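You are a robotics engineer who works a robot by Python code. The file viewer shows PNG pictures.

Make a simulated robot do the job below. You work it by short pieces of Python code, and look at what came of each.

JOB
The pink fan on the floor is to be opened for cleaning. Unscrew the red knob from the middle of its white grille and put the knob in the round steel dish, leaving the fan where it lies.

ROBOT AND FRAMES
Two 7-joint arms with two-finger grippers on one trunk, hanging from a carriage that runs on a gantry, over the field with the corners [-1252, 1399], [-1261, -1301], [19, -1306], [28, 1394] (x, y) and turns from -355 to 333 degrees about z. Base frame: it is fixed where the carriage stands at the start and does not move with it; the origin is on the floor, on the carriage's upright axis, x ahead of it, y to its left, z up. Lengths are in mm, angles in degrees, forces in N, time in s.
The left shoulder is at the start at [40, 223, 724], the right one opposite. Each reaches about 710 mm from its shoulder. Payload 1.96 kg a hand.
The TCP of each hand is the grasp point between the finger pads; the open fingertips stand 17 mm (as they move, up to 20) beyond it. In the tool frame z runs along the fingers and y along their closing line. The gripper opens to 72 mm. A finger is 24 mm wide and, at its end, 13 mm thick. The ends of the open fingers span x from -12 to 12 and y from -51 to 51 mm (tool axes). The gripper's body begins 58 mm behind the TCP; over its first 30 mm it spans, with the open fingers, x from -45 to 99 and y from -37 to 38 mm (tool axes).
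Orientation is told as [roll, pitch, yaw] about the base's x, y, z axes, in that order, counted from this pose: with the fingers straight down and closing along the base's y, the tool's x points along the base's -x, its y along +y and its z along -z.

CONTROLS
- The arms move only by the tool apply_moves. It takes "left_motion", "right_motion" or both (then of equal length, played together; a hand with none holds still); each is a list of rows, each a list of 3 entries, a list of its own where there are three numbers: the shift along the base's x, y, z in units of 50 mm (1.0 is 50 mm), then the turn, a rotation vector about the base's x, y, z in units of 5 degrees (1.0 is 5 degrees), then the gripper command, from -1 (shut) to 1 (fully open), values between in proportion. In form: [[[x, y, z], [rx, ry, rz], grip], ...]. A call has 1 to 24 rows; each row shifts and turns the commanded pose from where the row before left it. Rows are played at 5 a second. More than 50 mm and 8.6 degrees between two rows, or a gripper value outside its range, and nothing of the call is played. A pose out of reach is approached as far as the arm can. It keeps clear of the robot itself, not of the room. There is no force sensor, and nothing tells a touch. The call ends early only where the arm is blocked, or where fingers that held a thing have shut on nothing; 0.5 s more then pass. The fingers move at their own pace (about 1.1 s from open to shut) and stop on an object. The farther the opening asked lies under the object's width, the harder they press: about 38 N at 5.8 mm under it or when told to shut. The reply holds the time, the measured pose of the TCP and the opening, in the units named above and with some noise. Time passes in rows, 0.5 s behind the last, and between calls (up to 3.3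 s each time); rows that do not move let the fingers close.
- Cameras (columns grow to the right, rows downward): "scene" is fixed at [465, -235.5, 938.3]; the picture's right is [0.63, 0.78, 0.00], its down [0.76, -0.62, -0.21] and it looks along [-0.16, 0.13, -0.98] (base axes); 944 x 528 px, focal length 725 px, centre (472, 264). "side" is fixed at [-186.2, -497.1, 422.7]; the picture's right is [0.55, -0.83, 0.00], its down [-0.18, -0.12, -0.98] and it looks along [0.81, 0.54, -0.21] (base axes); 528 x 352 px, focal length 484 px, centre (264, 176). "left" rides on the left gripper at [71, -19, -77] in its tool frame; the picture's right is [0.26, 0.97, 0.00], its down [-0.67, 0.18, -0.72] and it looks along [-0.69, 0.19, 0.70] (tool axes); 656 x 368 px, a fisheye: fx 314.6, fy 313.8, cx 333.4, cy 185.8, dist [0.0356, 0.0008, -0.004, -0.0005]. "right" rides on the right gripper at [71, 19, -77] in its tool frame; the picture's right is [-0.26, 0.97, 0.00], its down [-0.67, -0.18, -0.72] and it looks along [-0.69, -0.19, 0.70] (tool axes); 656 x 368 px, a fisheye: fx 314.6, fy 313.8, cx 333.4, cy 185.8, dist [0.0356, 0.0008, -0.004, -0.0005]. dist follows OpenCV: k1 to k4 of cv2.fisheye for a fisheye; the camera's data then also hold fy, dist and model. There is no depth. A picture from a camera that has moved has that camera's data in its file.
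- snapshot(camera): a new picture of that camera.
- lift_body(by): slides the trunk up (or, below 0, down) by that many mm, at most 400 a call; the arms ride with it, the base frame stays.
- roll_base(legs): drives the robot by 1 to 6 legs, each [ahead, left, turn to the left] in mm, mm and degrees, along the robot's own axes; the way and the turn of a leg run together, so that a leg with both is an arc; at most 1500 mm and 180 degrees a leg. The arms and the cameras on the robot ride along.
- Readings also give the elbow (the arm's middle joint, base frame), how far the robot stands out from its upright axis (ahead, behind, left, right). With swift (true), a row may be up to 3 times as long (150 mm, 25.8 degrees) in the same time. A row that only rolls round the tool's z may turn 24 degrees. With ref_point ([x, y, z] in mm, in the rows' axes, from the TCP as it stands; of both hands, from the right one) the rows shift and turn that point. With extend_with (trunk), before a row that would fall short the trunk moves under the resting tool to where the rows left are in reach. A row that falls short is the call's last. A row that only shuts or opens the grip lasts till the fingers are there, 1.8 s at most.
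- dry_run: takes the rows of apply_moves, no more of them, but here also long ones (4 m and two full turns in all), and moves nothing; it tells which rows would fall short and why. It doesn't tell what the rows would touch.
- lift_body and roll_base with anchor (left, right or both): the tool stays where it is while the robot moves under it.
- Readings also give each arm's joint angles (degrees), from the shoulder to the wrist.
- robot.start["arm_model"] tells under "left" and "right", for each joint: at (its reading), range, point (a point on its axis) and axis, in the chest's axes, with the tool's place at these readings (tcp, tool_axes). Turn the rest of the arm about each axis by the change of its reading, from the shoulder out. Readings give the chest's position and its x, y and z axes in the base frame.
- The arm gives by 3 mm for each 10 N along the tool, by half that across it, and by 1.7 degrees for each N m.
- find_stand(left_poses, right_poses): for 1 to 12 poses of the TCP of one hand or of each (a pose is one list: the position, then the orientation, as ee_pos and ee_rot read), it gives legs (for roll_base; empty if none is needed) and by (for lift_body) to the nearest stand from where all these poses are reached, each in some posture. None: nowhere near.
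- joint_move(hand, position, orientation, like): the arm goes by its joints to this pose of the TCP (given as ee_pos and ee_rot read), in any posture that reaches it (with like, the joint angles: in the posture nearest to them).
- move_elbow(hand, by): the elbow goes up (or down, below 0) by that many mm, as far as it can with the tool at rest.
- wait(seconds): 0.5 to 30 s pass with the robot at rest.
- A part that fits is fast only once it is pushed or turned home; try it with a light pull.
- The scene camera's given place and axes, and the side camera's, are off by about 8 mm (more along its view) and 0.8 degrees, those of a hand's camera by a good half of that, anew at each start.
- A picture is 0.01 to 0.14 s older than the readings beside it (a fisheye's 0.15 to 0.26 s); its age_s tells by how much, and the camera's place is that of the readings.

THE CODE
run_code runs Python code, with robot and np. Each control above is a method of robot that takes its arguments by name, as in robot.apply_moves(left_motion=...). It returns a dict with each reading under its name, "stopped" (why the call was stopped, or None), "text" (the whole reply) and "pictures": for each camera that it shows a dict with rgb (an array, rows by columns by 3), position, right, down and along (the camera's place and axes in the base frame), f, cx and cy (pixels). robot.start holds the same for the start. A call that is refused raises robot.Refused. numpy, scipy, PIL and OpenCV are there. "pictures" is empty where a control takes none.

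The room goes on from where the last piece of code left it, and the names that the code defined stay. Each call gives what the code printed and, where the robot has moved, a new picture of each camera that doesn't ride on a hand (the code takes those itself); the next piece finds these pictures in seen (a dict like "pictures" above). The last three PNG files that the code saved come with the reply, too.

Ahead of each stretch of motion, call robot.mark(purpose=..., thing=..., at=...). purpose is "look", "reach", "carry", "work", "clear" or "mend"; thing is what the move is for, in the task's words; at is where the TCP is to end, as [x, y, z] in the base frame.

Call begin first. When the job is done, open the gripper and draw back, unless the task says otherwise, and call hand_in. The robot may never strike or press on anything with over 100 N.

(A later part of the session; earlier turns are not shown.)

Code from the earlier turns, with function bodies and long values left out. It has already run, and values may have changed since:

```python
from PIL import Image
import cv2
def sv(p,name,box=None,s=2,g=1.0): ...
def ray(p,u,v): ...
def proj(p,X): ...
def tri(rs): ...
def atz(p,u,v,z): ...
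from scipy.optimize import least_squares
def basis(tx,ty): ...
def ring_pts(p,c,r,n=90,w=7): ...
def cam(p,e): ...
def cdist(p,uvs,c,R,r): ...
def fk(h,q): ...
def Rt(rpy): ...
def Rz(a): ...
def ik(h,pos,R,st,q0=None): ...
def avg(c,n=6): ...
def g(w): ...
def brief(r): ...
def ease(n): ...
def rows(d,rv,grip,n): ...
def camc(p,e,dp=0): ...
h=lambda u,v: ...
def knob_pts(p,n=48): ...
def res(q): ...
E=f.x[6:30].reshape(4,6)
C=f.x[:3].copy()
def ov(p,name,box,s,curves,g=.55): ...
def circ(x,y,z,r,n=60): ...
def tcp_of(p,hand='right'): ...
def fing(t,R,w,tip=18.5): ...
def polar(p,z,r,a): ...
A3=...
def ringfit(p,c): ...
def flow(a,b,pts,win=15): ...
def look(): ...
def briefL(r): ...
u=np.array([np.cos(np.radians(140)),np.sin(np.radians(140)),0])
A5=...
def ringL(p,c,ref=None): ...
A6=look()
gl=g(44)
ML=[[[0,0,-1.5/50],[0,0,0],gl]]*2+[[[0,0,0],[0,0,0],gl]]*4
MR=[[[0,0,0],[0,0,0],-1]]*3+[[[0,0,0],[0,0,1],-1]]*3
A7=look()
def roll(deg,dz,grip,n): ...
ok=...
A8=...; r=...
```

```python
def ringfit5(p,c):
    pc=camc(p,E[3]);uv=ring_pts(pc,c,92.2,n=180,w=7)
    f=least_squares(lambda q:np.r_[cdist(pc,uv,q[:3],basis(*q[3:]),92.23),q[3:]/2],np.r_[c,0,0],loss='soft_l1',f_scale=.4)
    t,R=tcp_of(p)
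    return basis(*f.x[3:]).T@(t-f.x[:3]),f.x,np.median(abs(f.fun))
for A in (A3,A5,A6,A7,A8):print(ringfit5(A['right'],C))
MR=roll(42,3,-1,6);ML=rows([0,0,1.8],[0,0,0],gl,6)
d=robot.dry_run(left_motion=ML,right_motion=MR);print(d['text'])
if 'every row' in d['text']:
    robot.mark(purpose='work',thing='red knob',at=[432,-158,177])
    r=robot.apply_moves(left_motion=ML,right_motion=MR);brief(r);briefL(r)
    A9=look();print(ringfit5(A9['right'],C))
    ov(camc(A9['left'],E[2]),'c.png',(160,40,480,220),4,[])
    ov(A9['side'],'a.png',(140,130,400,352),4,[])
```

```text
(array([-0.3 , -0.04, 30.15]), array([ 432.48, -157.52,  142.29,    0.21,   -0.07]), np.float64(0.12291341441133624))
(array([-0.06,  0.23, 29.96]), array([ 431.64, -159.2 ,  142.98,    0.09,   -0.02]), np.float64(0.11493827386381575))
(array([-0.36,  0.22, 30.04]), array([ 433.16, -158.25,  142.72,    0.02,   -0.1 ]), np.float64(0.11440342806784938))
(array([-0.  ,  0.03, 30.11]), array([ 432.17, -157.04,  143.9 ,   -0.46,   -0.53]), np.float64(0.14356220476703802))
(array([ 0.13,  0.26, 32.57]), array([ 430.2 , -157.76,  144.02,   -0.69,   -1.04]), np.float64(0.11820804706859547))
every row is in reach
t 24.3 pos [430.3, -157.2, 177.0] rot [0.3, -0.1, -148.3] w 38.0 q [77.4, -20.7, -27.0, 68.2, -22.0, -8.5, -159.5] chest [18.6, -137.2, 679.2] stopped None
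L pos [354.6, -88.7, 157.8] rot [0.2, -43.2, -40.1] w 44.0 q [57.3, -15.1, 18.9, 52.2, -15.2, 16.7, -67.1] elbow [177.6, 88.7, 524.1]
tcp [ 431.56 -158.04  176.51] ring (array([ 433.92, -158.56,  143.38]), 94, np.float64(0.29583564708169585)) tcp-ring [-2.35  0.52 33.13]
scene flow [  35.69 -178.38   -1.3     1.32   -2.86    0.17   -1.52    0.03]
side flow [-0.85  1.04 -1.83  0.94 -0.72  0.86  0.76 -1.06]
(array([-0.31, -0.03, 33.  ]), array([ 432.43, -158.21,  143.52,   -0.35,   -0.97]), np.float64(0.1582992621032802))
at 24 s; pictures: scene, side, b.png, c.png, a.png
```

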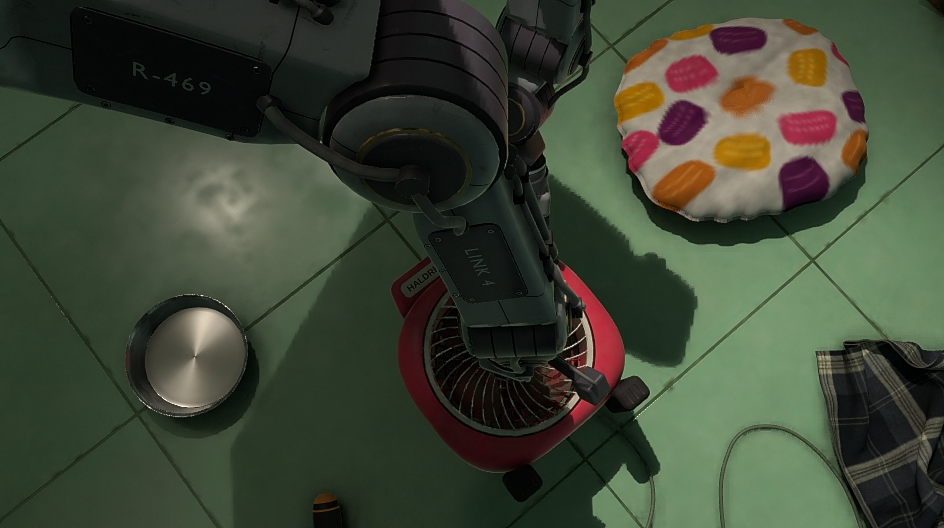

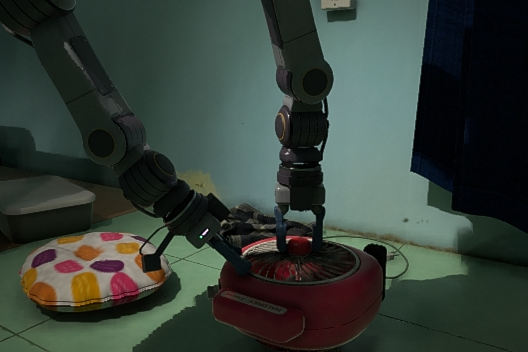

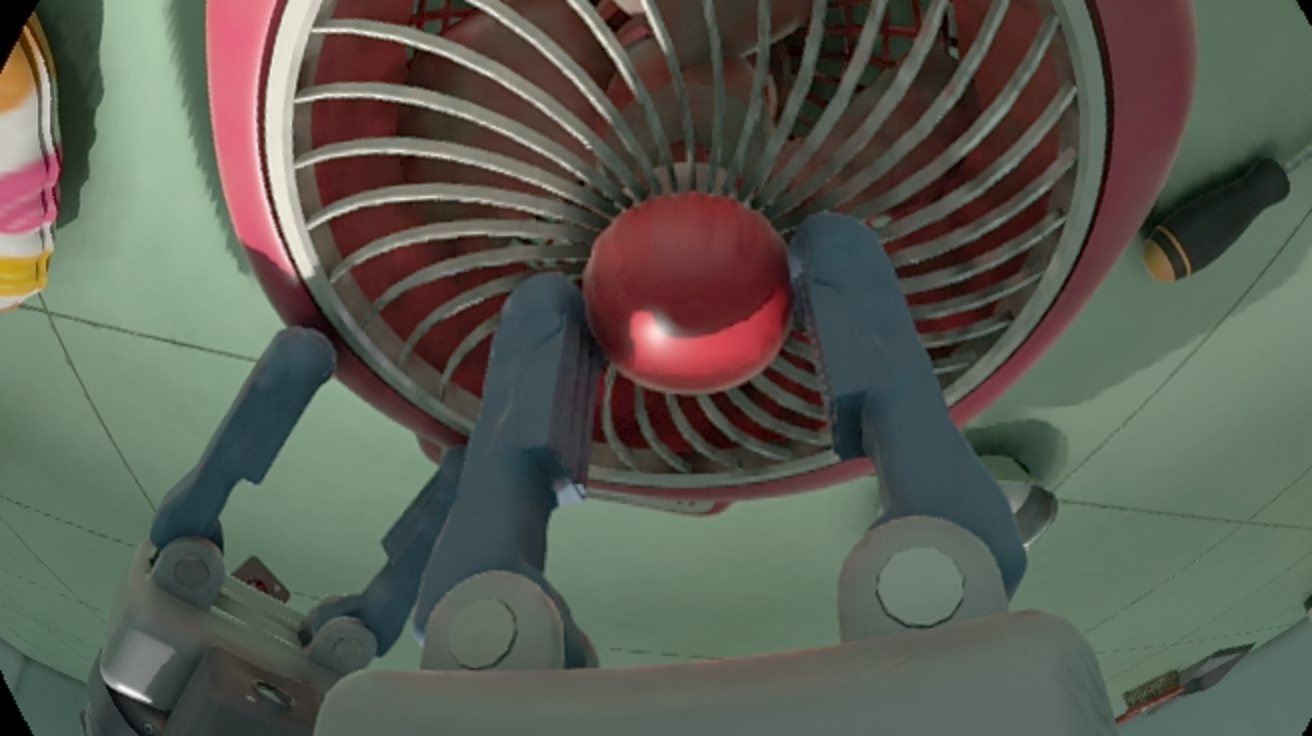

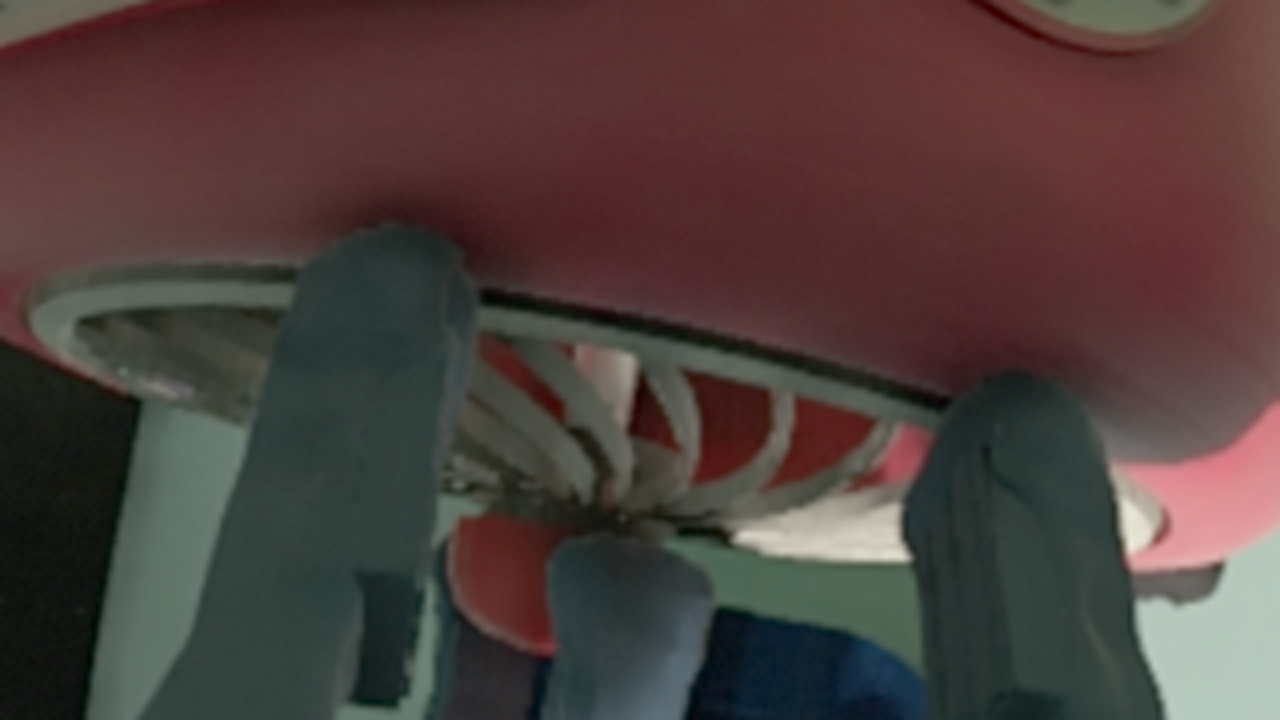

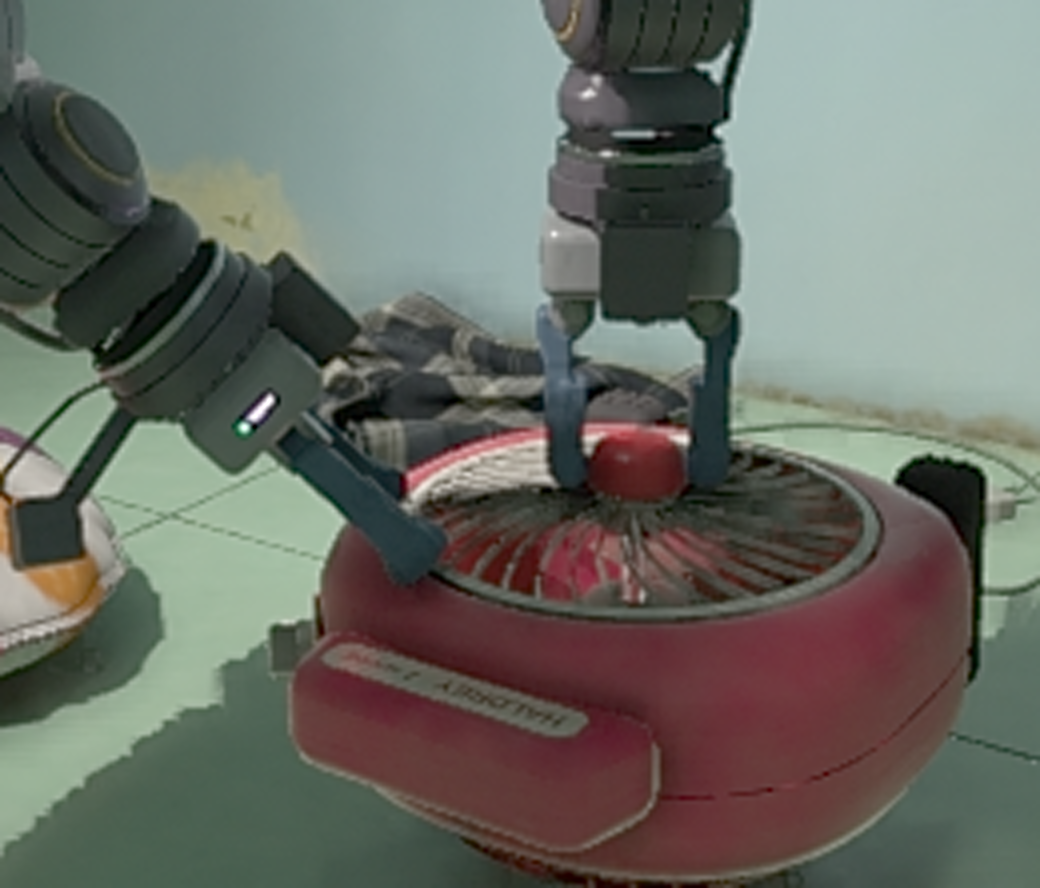

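```python
robot.mark(purpose='work',thing='red knob',at=[432,-158,179])
r=robot.apply_moves(right_motion=roll(0,2,-1,2));brief(r)
A10=look();print(ringfit5(A10['right'],C))
ov(camc(A10['left'],E[2]),'c.png',(160,40,480,220),4,[])
```

```text
t 25.2 pos [431.2, -157.6, 176.7] rot [0.3, 0.1, -148.4] w 38.0 q [77.6, -20.7, -27.0, 68.5, -22.0, -8.3, -159.5] chest [18.8, -137.7, 679.2] stopped None
tcp [ 431.23 -159.14  177.  ] ring (array([ 434.25, -160.35,  143.7 ]), 93, np.float64(0.460745321321971)) tcp-ring [-3.02  1.21 33.29]
scene flow [  35.19 -178.9    -1.16    1.72   -2.39    1.42   -1.7    -0.36]
side flow [ 0.48  2.25 -0.47  1.34 -2.42  2.45  1.21 -3.25]
(array([ 0.07, -0.15, 33.17]), array([ 431.99, -159.47,  143.84,   -0.83,   -1.44]), np.float64(0.11987654905406259))
at 25 s; pictures: scene, side, a.png, b.png, c.png
```

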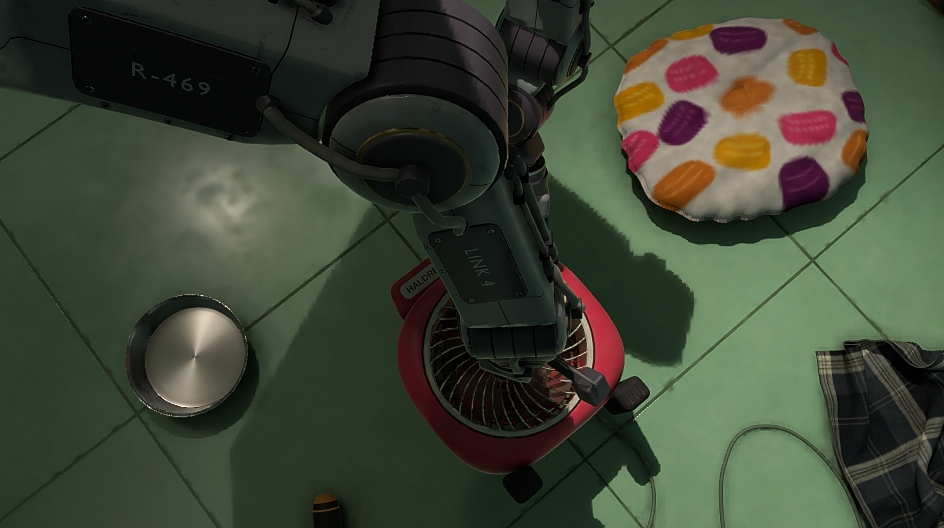

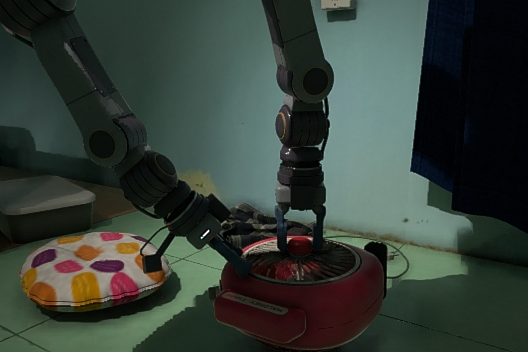

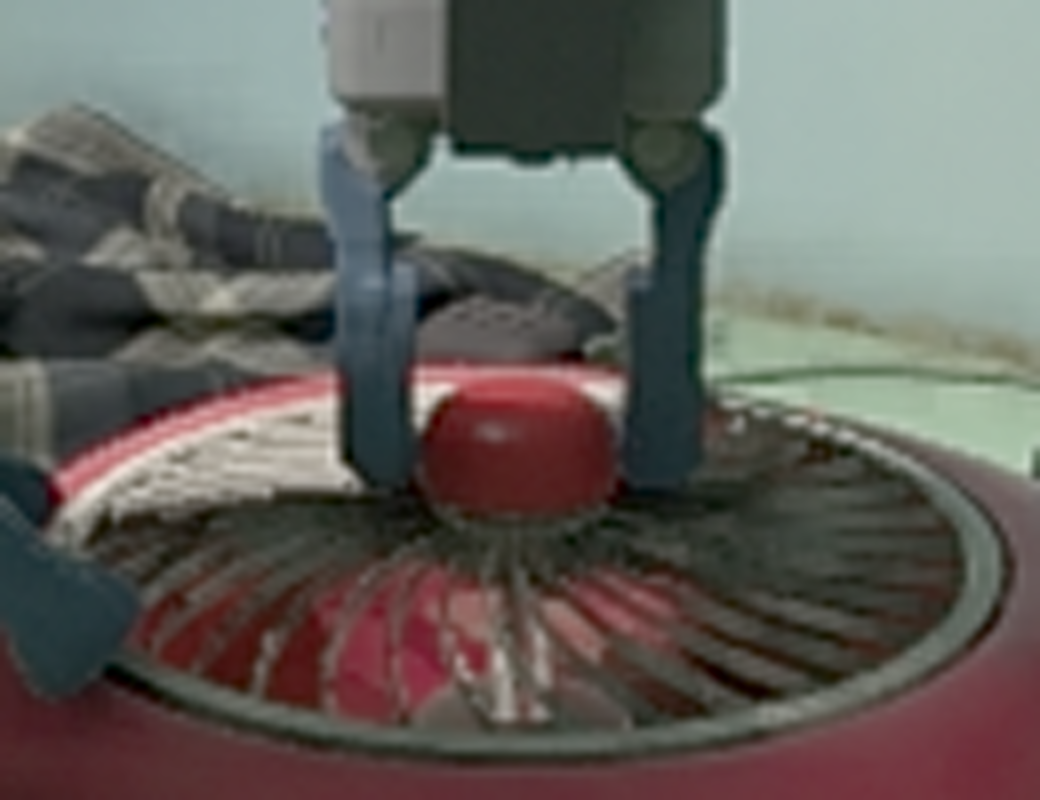

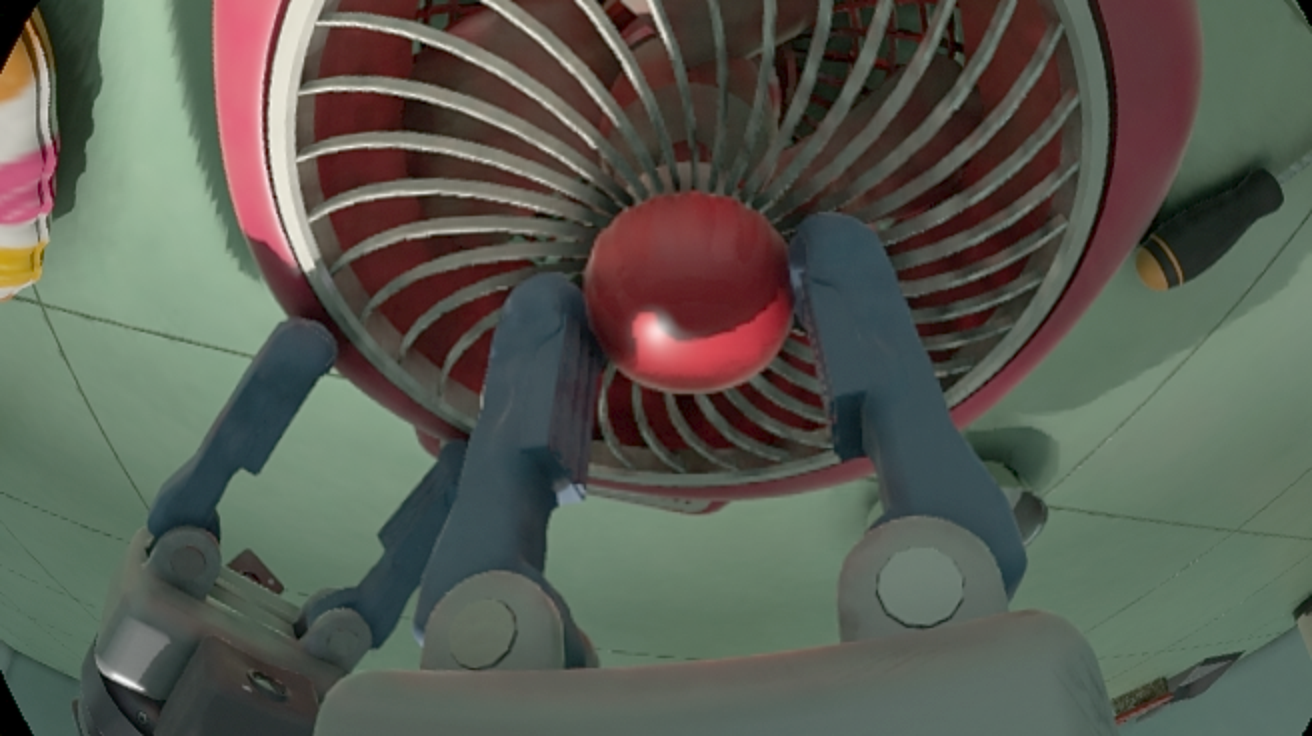

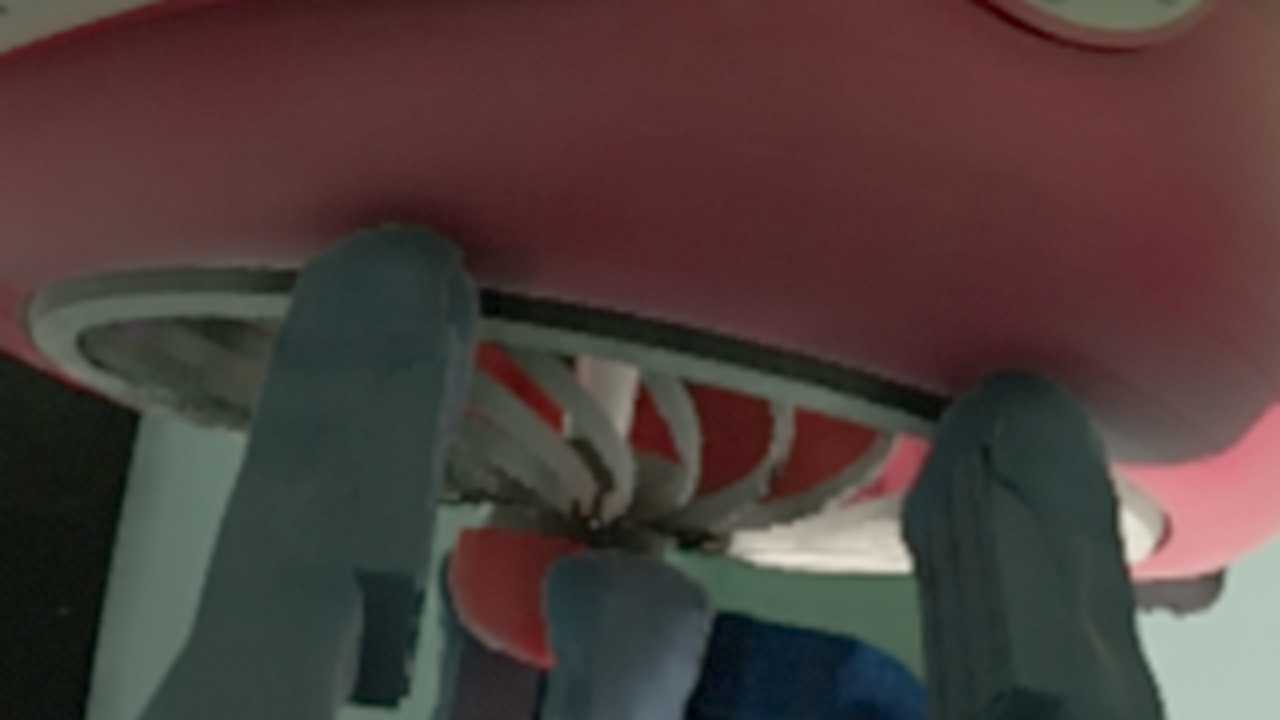

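```python
M=roll(0,-3.7,-1,2)+[[[0,0,0],[0,0,0],g(50)]]+roll(-370,0,g(50),17)
d=robot.dry_run(right_motion=M);print(d['text'])
if 'every row' in d['text']:
    robot.mark(purpose='work',thing='red knob',at=[432,-158,175.5])
    r=robot.apply_moves(right_motion=M);brief(r);briefL(r)
    A11=look();print(ringfit5(A11['right'],C))
    ov(camc(A11['left'],E[2]),'c.png',(160,40,480,220),4,[])
```

```text
every row is in reach
t 30.1 pos [431.4, -157.4, 176.3] rot [0.0, -0.3, -158.4] w 50.5 q [53.9, 21.9, 86.8, 57.4, 57.1, 18.4, 122.2] chest [20.1, -137.1, 680.2] stopped None
L pos [354.3, -89.5, 156.7] rot [-0.2, -43.1, -39.9] w 44.0 q [56.9, -15.1, 18.9, 51.7, -15.1, 16.3, -67.0] elbow [180.7, 84.9, 522.6]
tcp [ 432.47 -158.52  176.03] ring (array([ 435.49, -161.09,  142.95]), 82, np.float64(0.49446047498959456)) tcp-ring [-3.01  2.57 33.08]
scene flow [ -8.97 -16.51  -2.09   8.93  -7.4    3.46   8.1    1.15]
side flow [-0.29  0.46 -3.5   0.02  1.81  0.16  3.62 -1.93]
(array([-0.46,  0.39, 33.1 ]), array([ 433.64, -159.61,  142.96,   -1.22,   -1.22]), np.float64(0.11498890631618258))
at 30 s; pictures: scene, side, a.png, b.png, c.png
```

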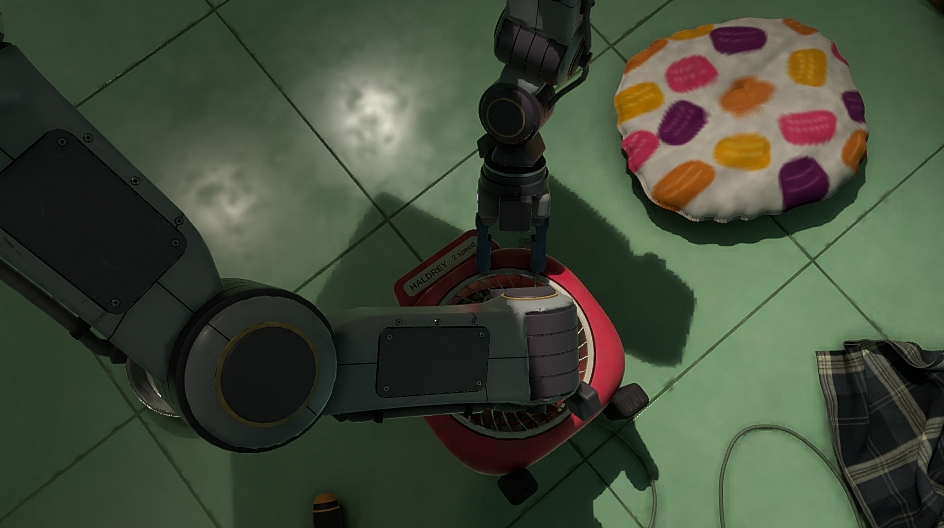

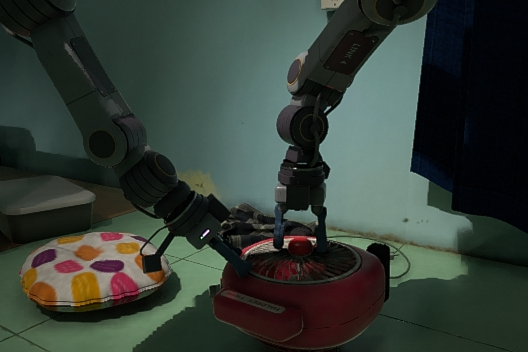

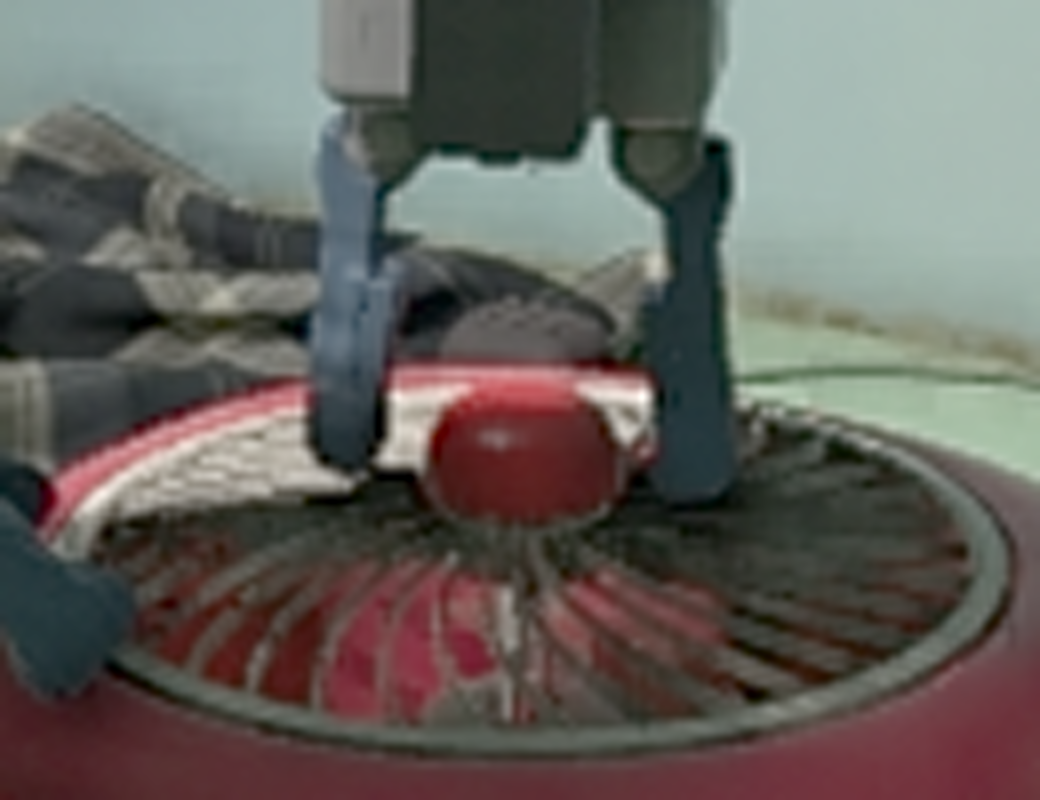

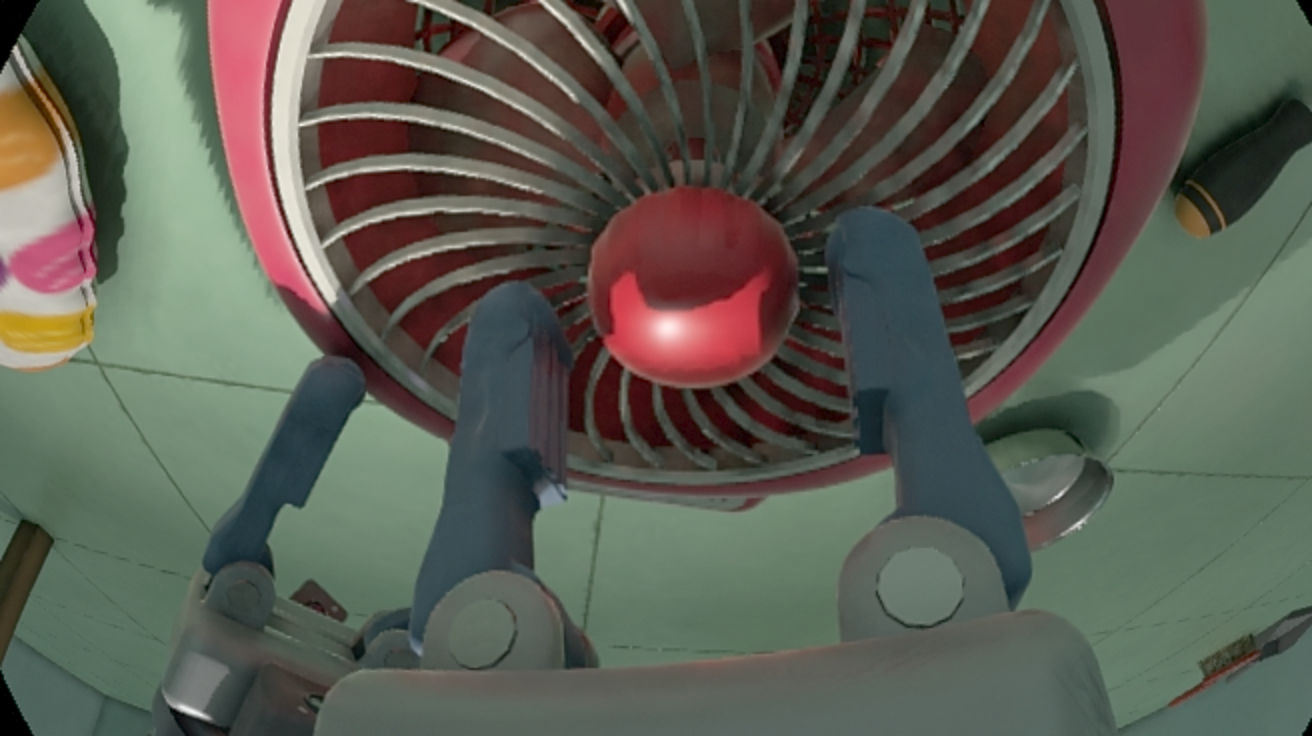

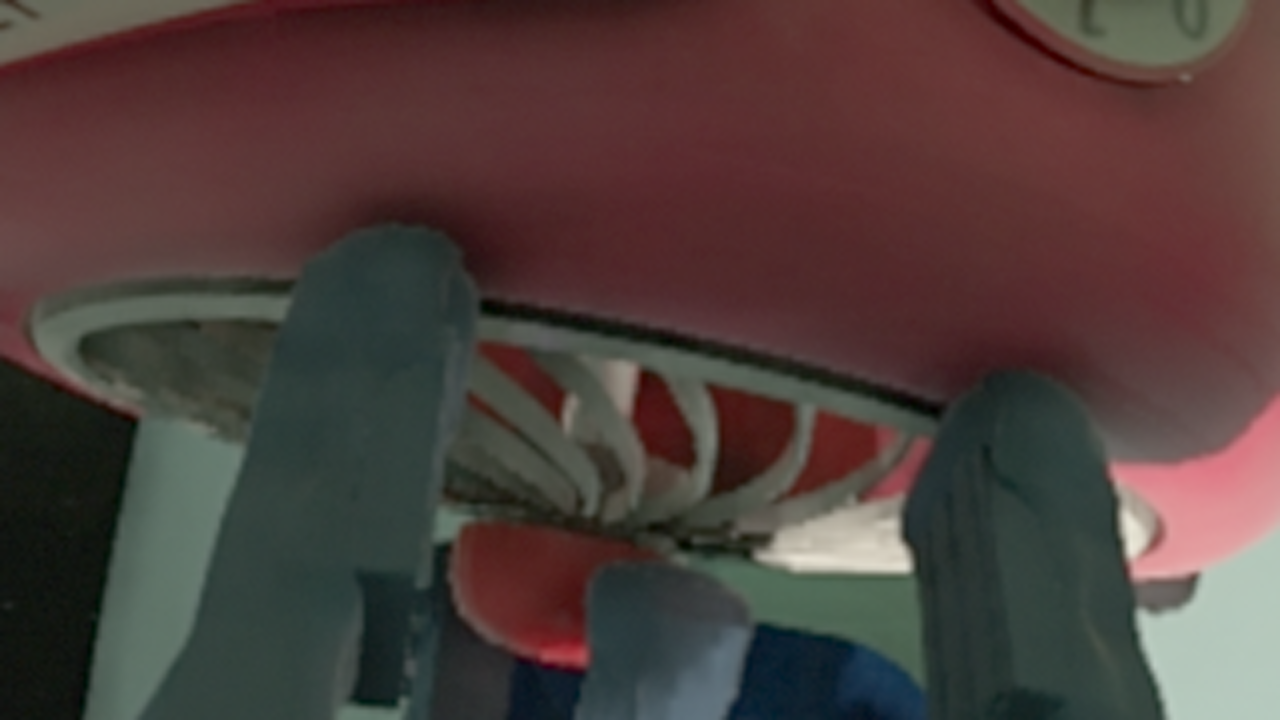

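```python
robot.mark(purpose='work',thing='pink fan',at=[355.5,-91,158.5])
r=robot.apply_moves(left_motion=rows(-1.5*u+[0,0,1.9],[0,0,0],gl,2),right_motion=rows(-2*u+[0,0,-.8],[0,0,0],g(50),2));brief(r);briefL(r)
A12=look();print(ringfit5(A12['right'],C))
ov(camc(A12['left'],E[2]),'c.png',(160,40,480,220),4,[])
```

```text
t 30.8 pos [434.0, -159.5, 176.2] rot [0.0, -0.3, -158.2] w 50.5 q [53.9, 21.8, 86.6, 56.9, 56.8, 18.0, 121.6] chest [20.5, -137.4, 680.1] stopped None
L pos [355.6, -90.9, 158.2] rot [-0.1, -43.1, -39.9] w 44.0 q [57.3, -15.2, 19.0, 52.0, -14.8, 16.5, -66.9] elbow [181.4, 88.4, 521.9]
tcp [ 434.05 -159.02  174.87] ring (array([ 436.2 , -161.27,  142.34]), 78, np.float64(0.3805959713570358)) tcp-ring [-2.14  2.26 32.53]
scene flow [  8.46 -27.15  -2.6   11.37  -7.73   5.49  20.86   4.81]
side flow [ 1.15 -0.97 -1.85 -0.77  2.5  -1.15  5.25 -0.13]
(array([-0.65,  0.8 , 32.57]), array([ 435.17, -160.29,  142.33,   -0.84,   -0.82]), np.float64(0.1237643917494725))
at 31 s; pictures: scene, side, a.png, b.png, c.png
```

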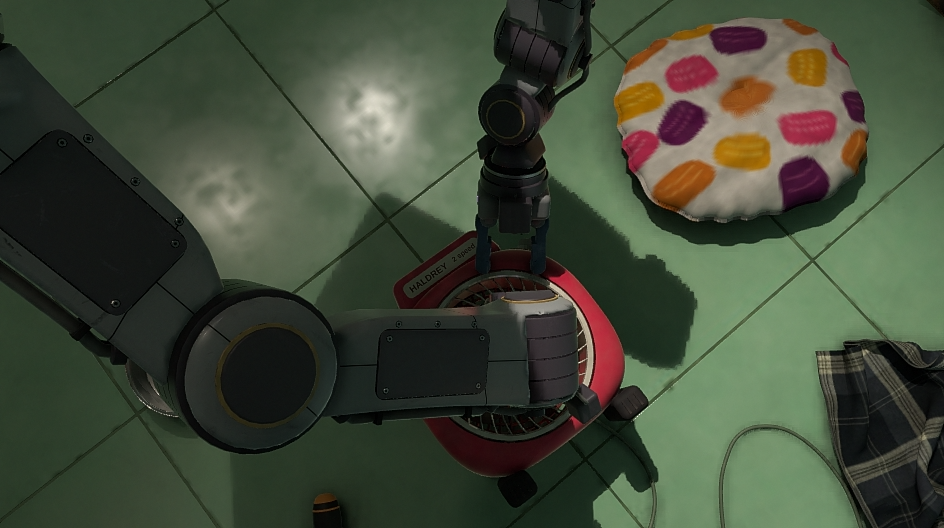

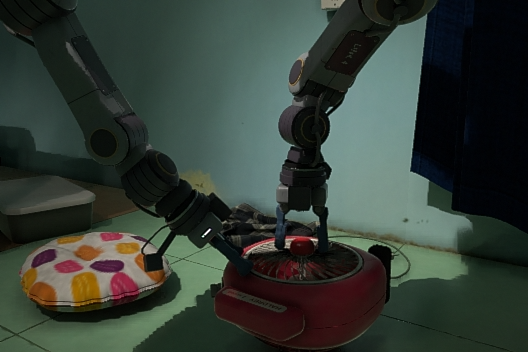

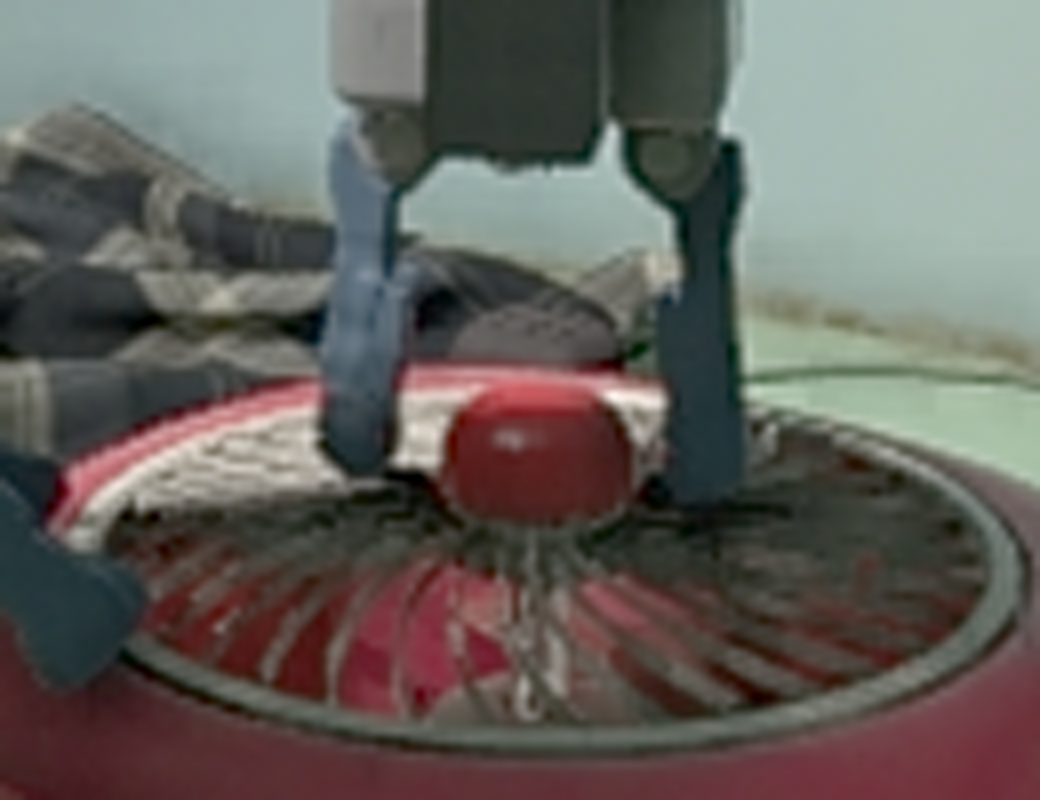

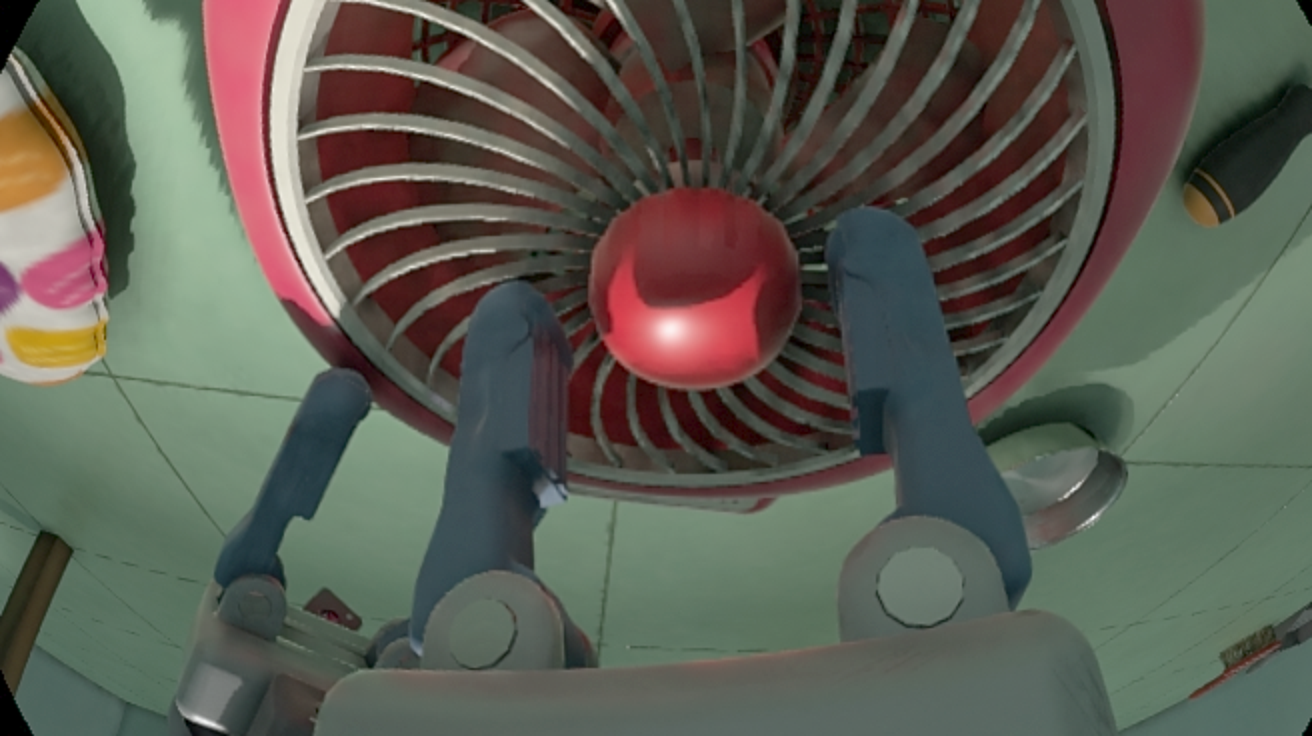

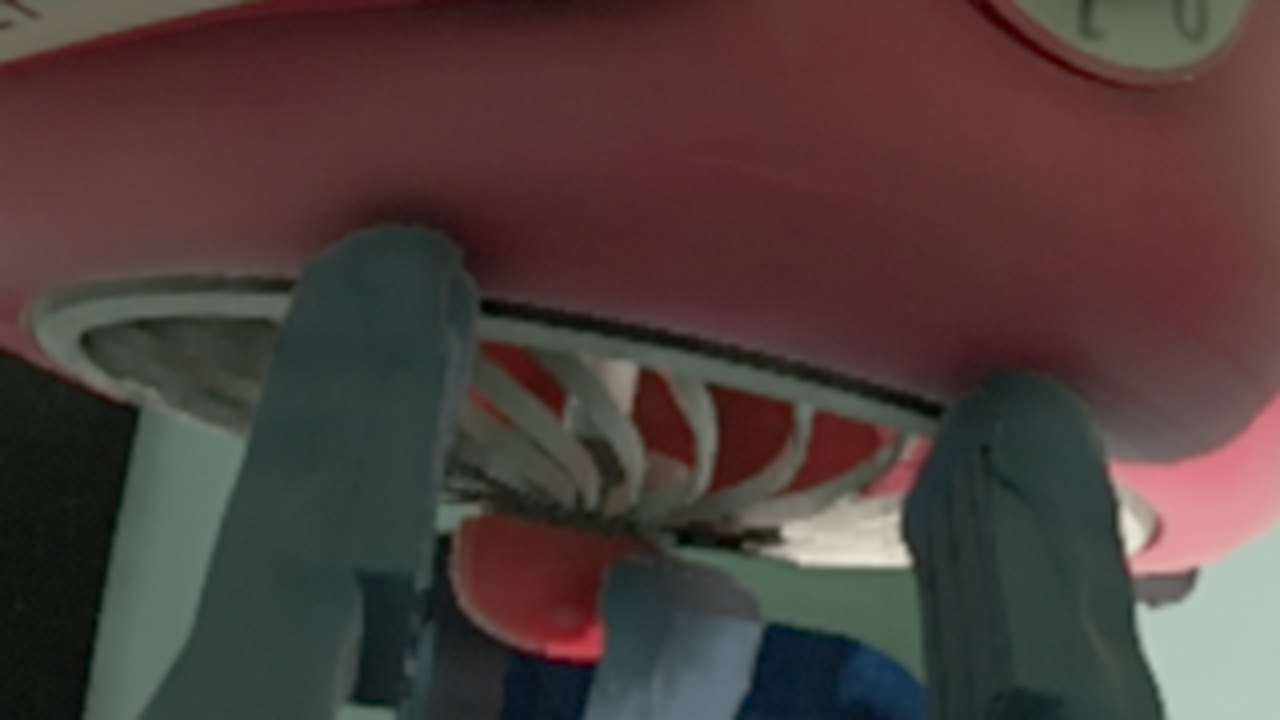

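```python
robot.mark(purpose='work',thing='red knob',at=[435,-160,179])
MR=[[[.7/50,-.7/50,0],[0,0,0],g(44)],[[0,0,0],[0,0,0],-1]]+roll(185,2.3,-1,12)
ML=[[[0,0,0],[0,0,0],gl]]*2+rows([0,0,1.2],[0,0,0],gl,3)+[[[0,0,0],[0,0,0],gl]]*9
r=robot.apply_moves(left_motion=ML,right_motion=MR);brief(r);briefL(r)
A13=look();print(ringfit5(A13['right'],C),'thread would give',32.5+2.9*185/360)
ov(camc(A13['left'],E[2]),'c.png',(160,40,480,220),4,[])
```

```text
t 34.7 pos [434.9, -160.9, 177.0] rot [-0.7, -0.2, 27.0] w 39.2 q [76.6, 7.9, 28.6, 66.7, 26.8, -7.2, -22.7] chest [20.4, -138.3, 680.8] stopped None
L pos [356.6, -90.7, 159.5] rot [0.2, -43.3, -40.2] w 44.0 q [57.4, -15.3, 19.0, 52.2, -14.8, 16.7, -66.9] elbow [180.5, 89.0, 523.5]
tcp [ 434.94 -159.57  177.01] ring (array([ 436.24, -158.61,  144.03]), 67, np.float64(0.28953235879876627)) tcp-ring [-1.3  -0.96 32.98]
scene flow [ -7.15 -10.37   3.21 -13.37  15.34   1.02   4.71  -0.33]
side flow [ 3.11  3.2  14.44  3.25 -2.94  3.38 -4.13 -4.8 ]
(array([ 0.82,  0.34, 33.22]), array([ 434.87, -159.48,  143.78,    0.73,   -1.3 ]), np.float64(0.14049578870920998)) thread would give 33.99027777777778
at 35 s; pictures: scene, side, a.png, b.png, c.png
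```

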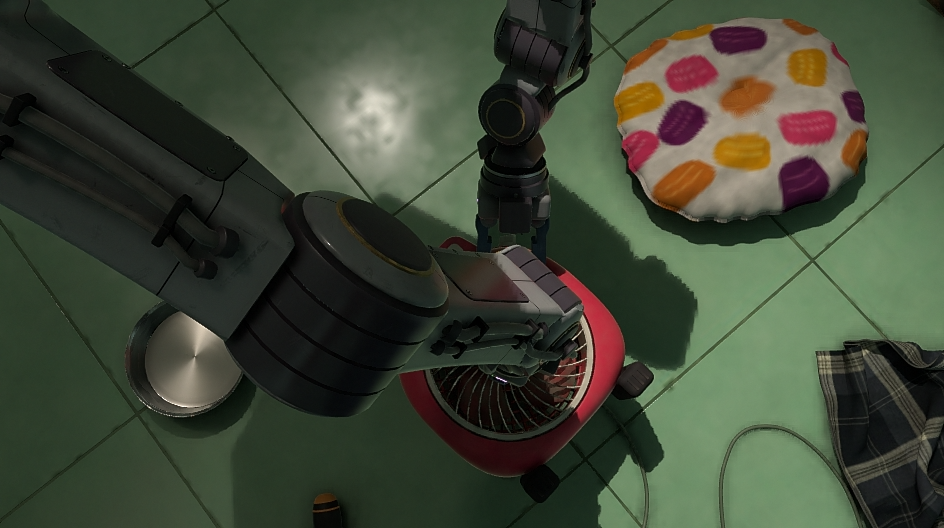

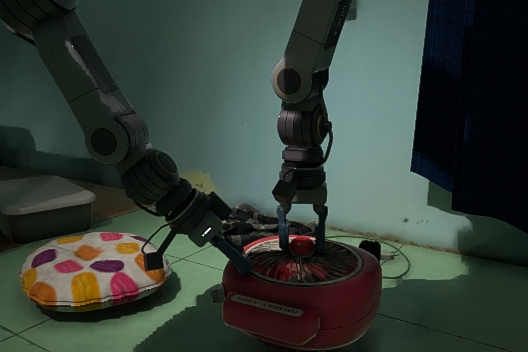

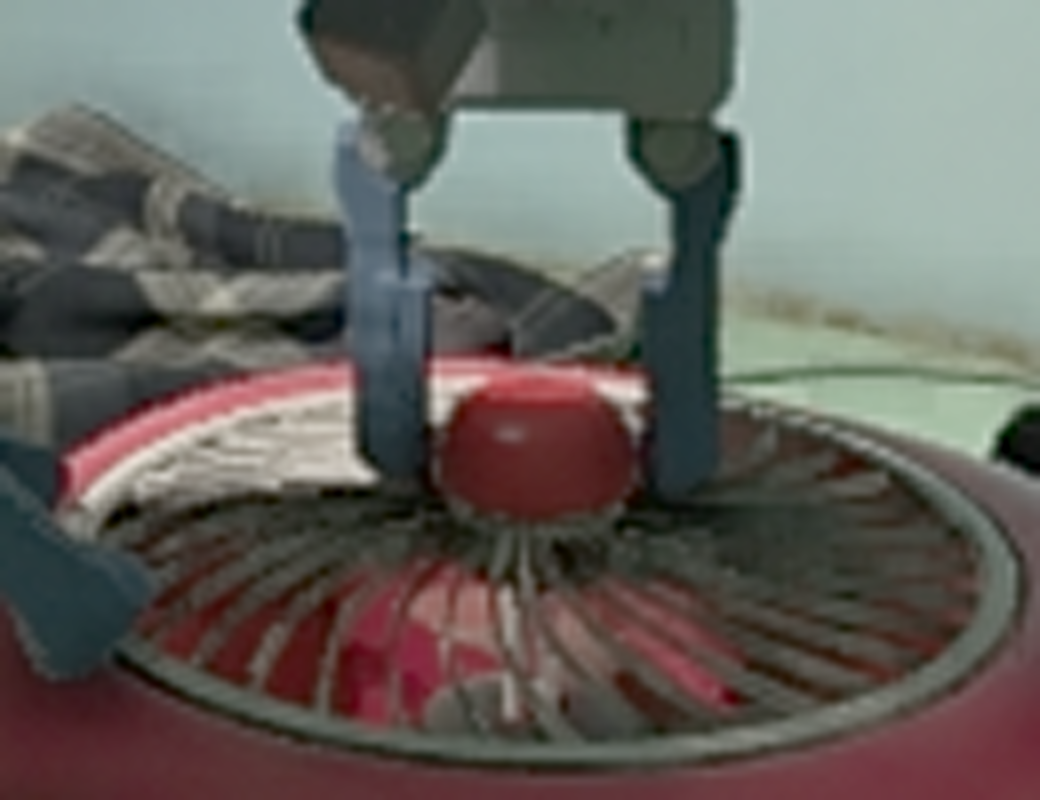

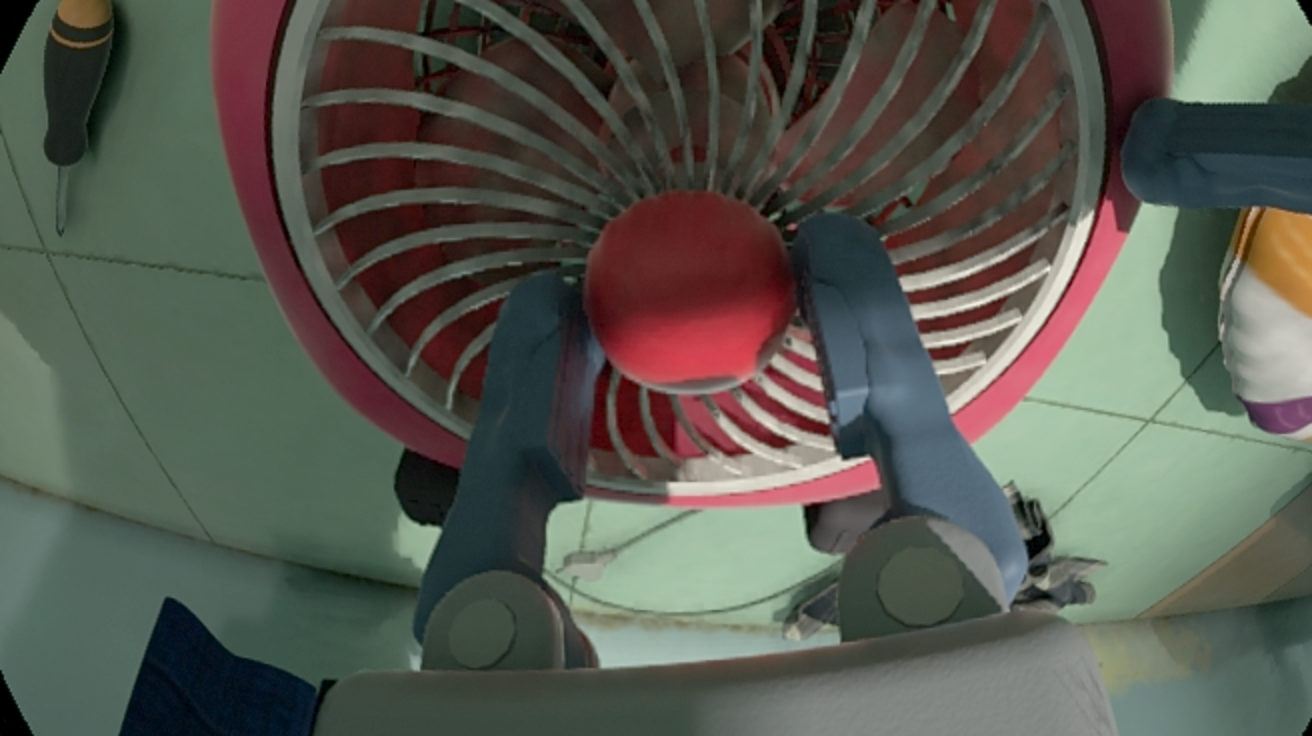

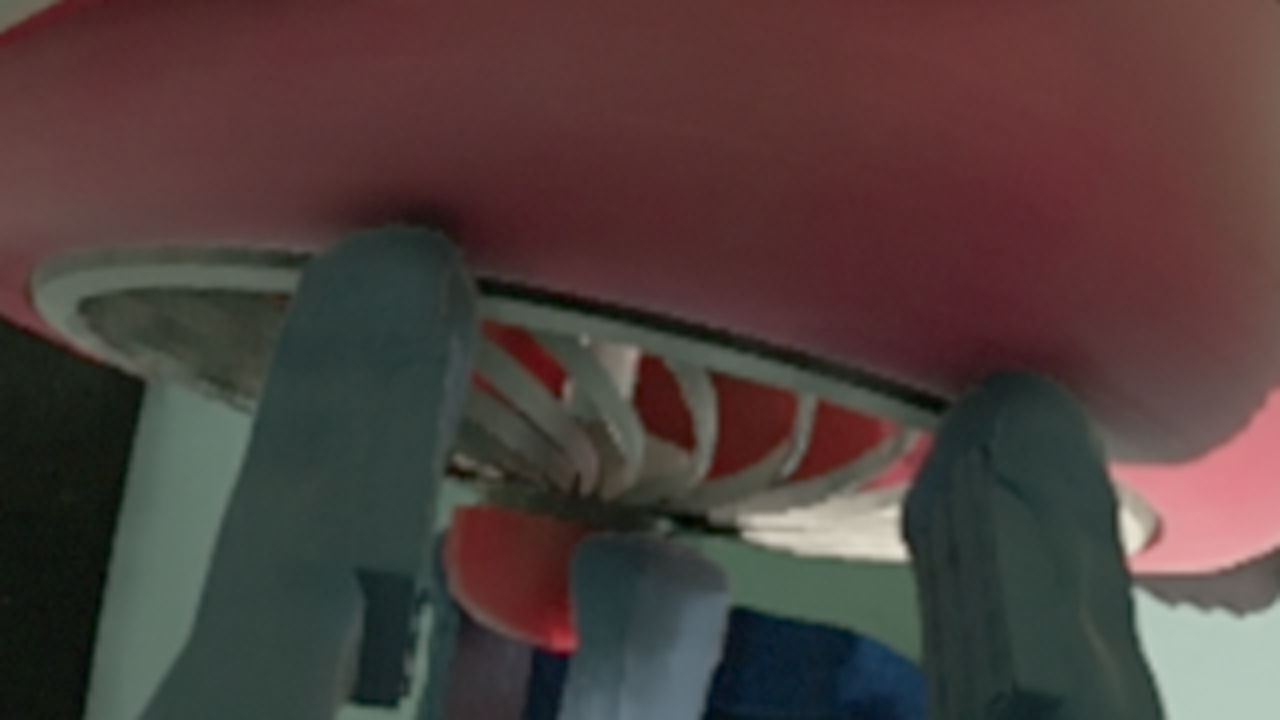

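```python
def crop(p,box,s,g_=.55,flip=False):
    a=np.clip(p['rgb'],0,255)[box[1]:box[3],box[0]:box[2]];a=(255*(a/255.)**g_).astype(np.uint8)
    a=cv2.resize(a,None,fx=s,fy=s,interpolation=cv2.INTER_CUBIC)
    return a[::-1,::-1] if flip else a
L=[crop(A['left'],(262,145,352,215),6,flip=True) for A in (A6,A8,A9,A13)]
Image.fromarray(np.vstack([np.hstack(L[:2]),np.hstack(L[2:])])).save('a.png')
L=[crop(A['right'],(275,65,415,205),4) for A in (A6,A9,A12,A13)]
Image.fromarray(np.vstack([np.hstack(L[:2]),np.hstack(L[2:])])).save('b.png')
```

```text
at 35 s; pictures: a.png, b.png
```

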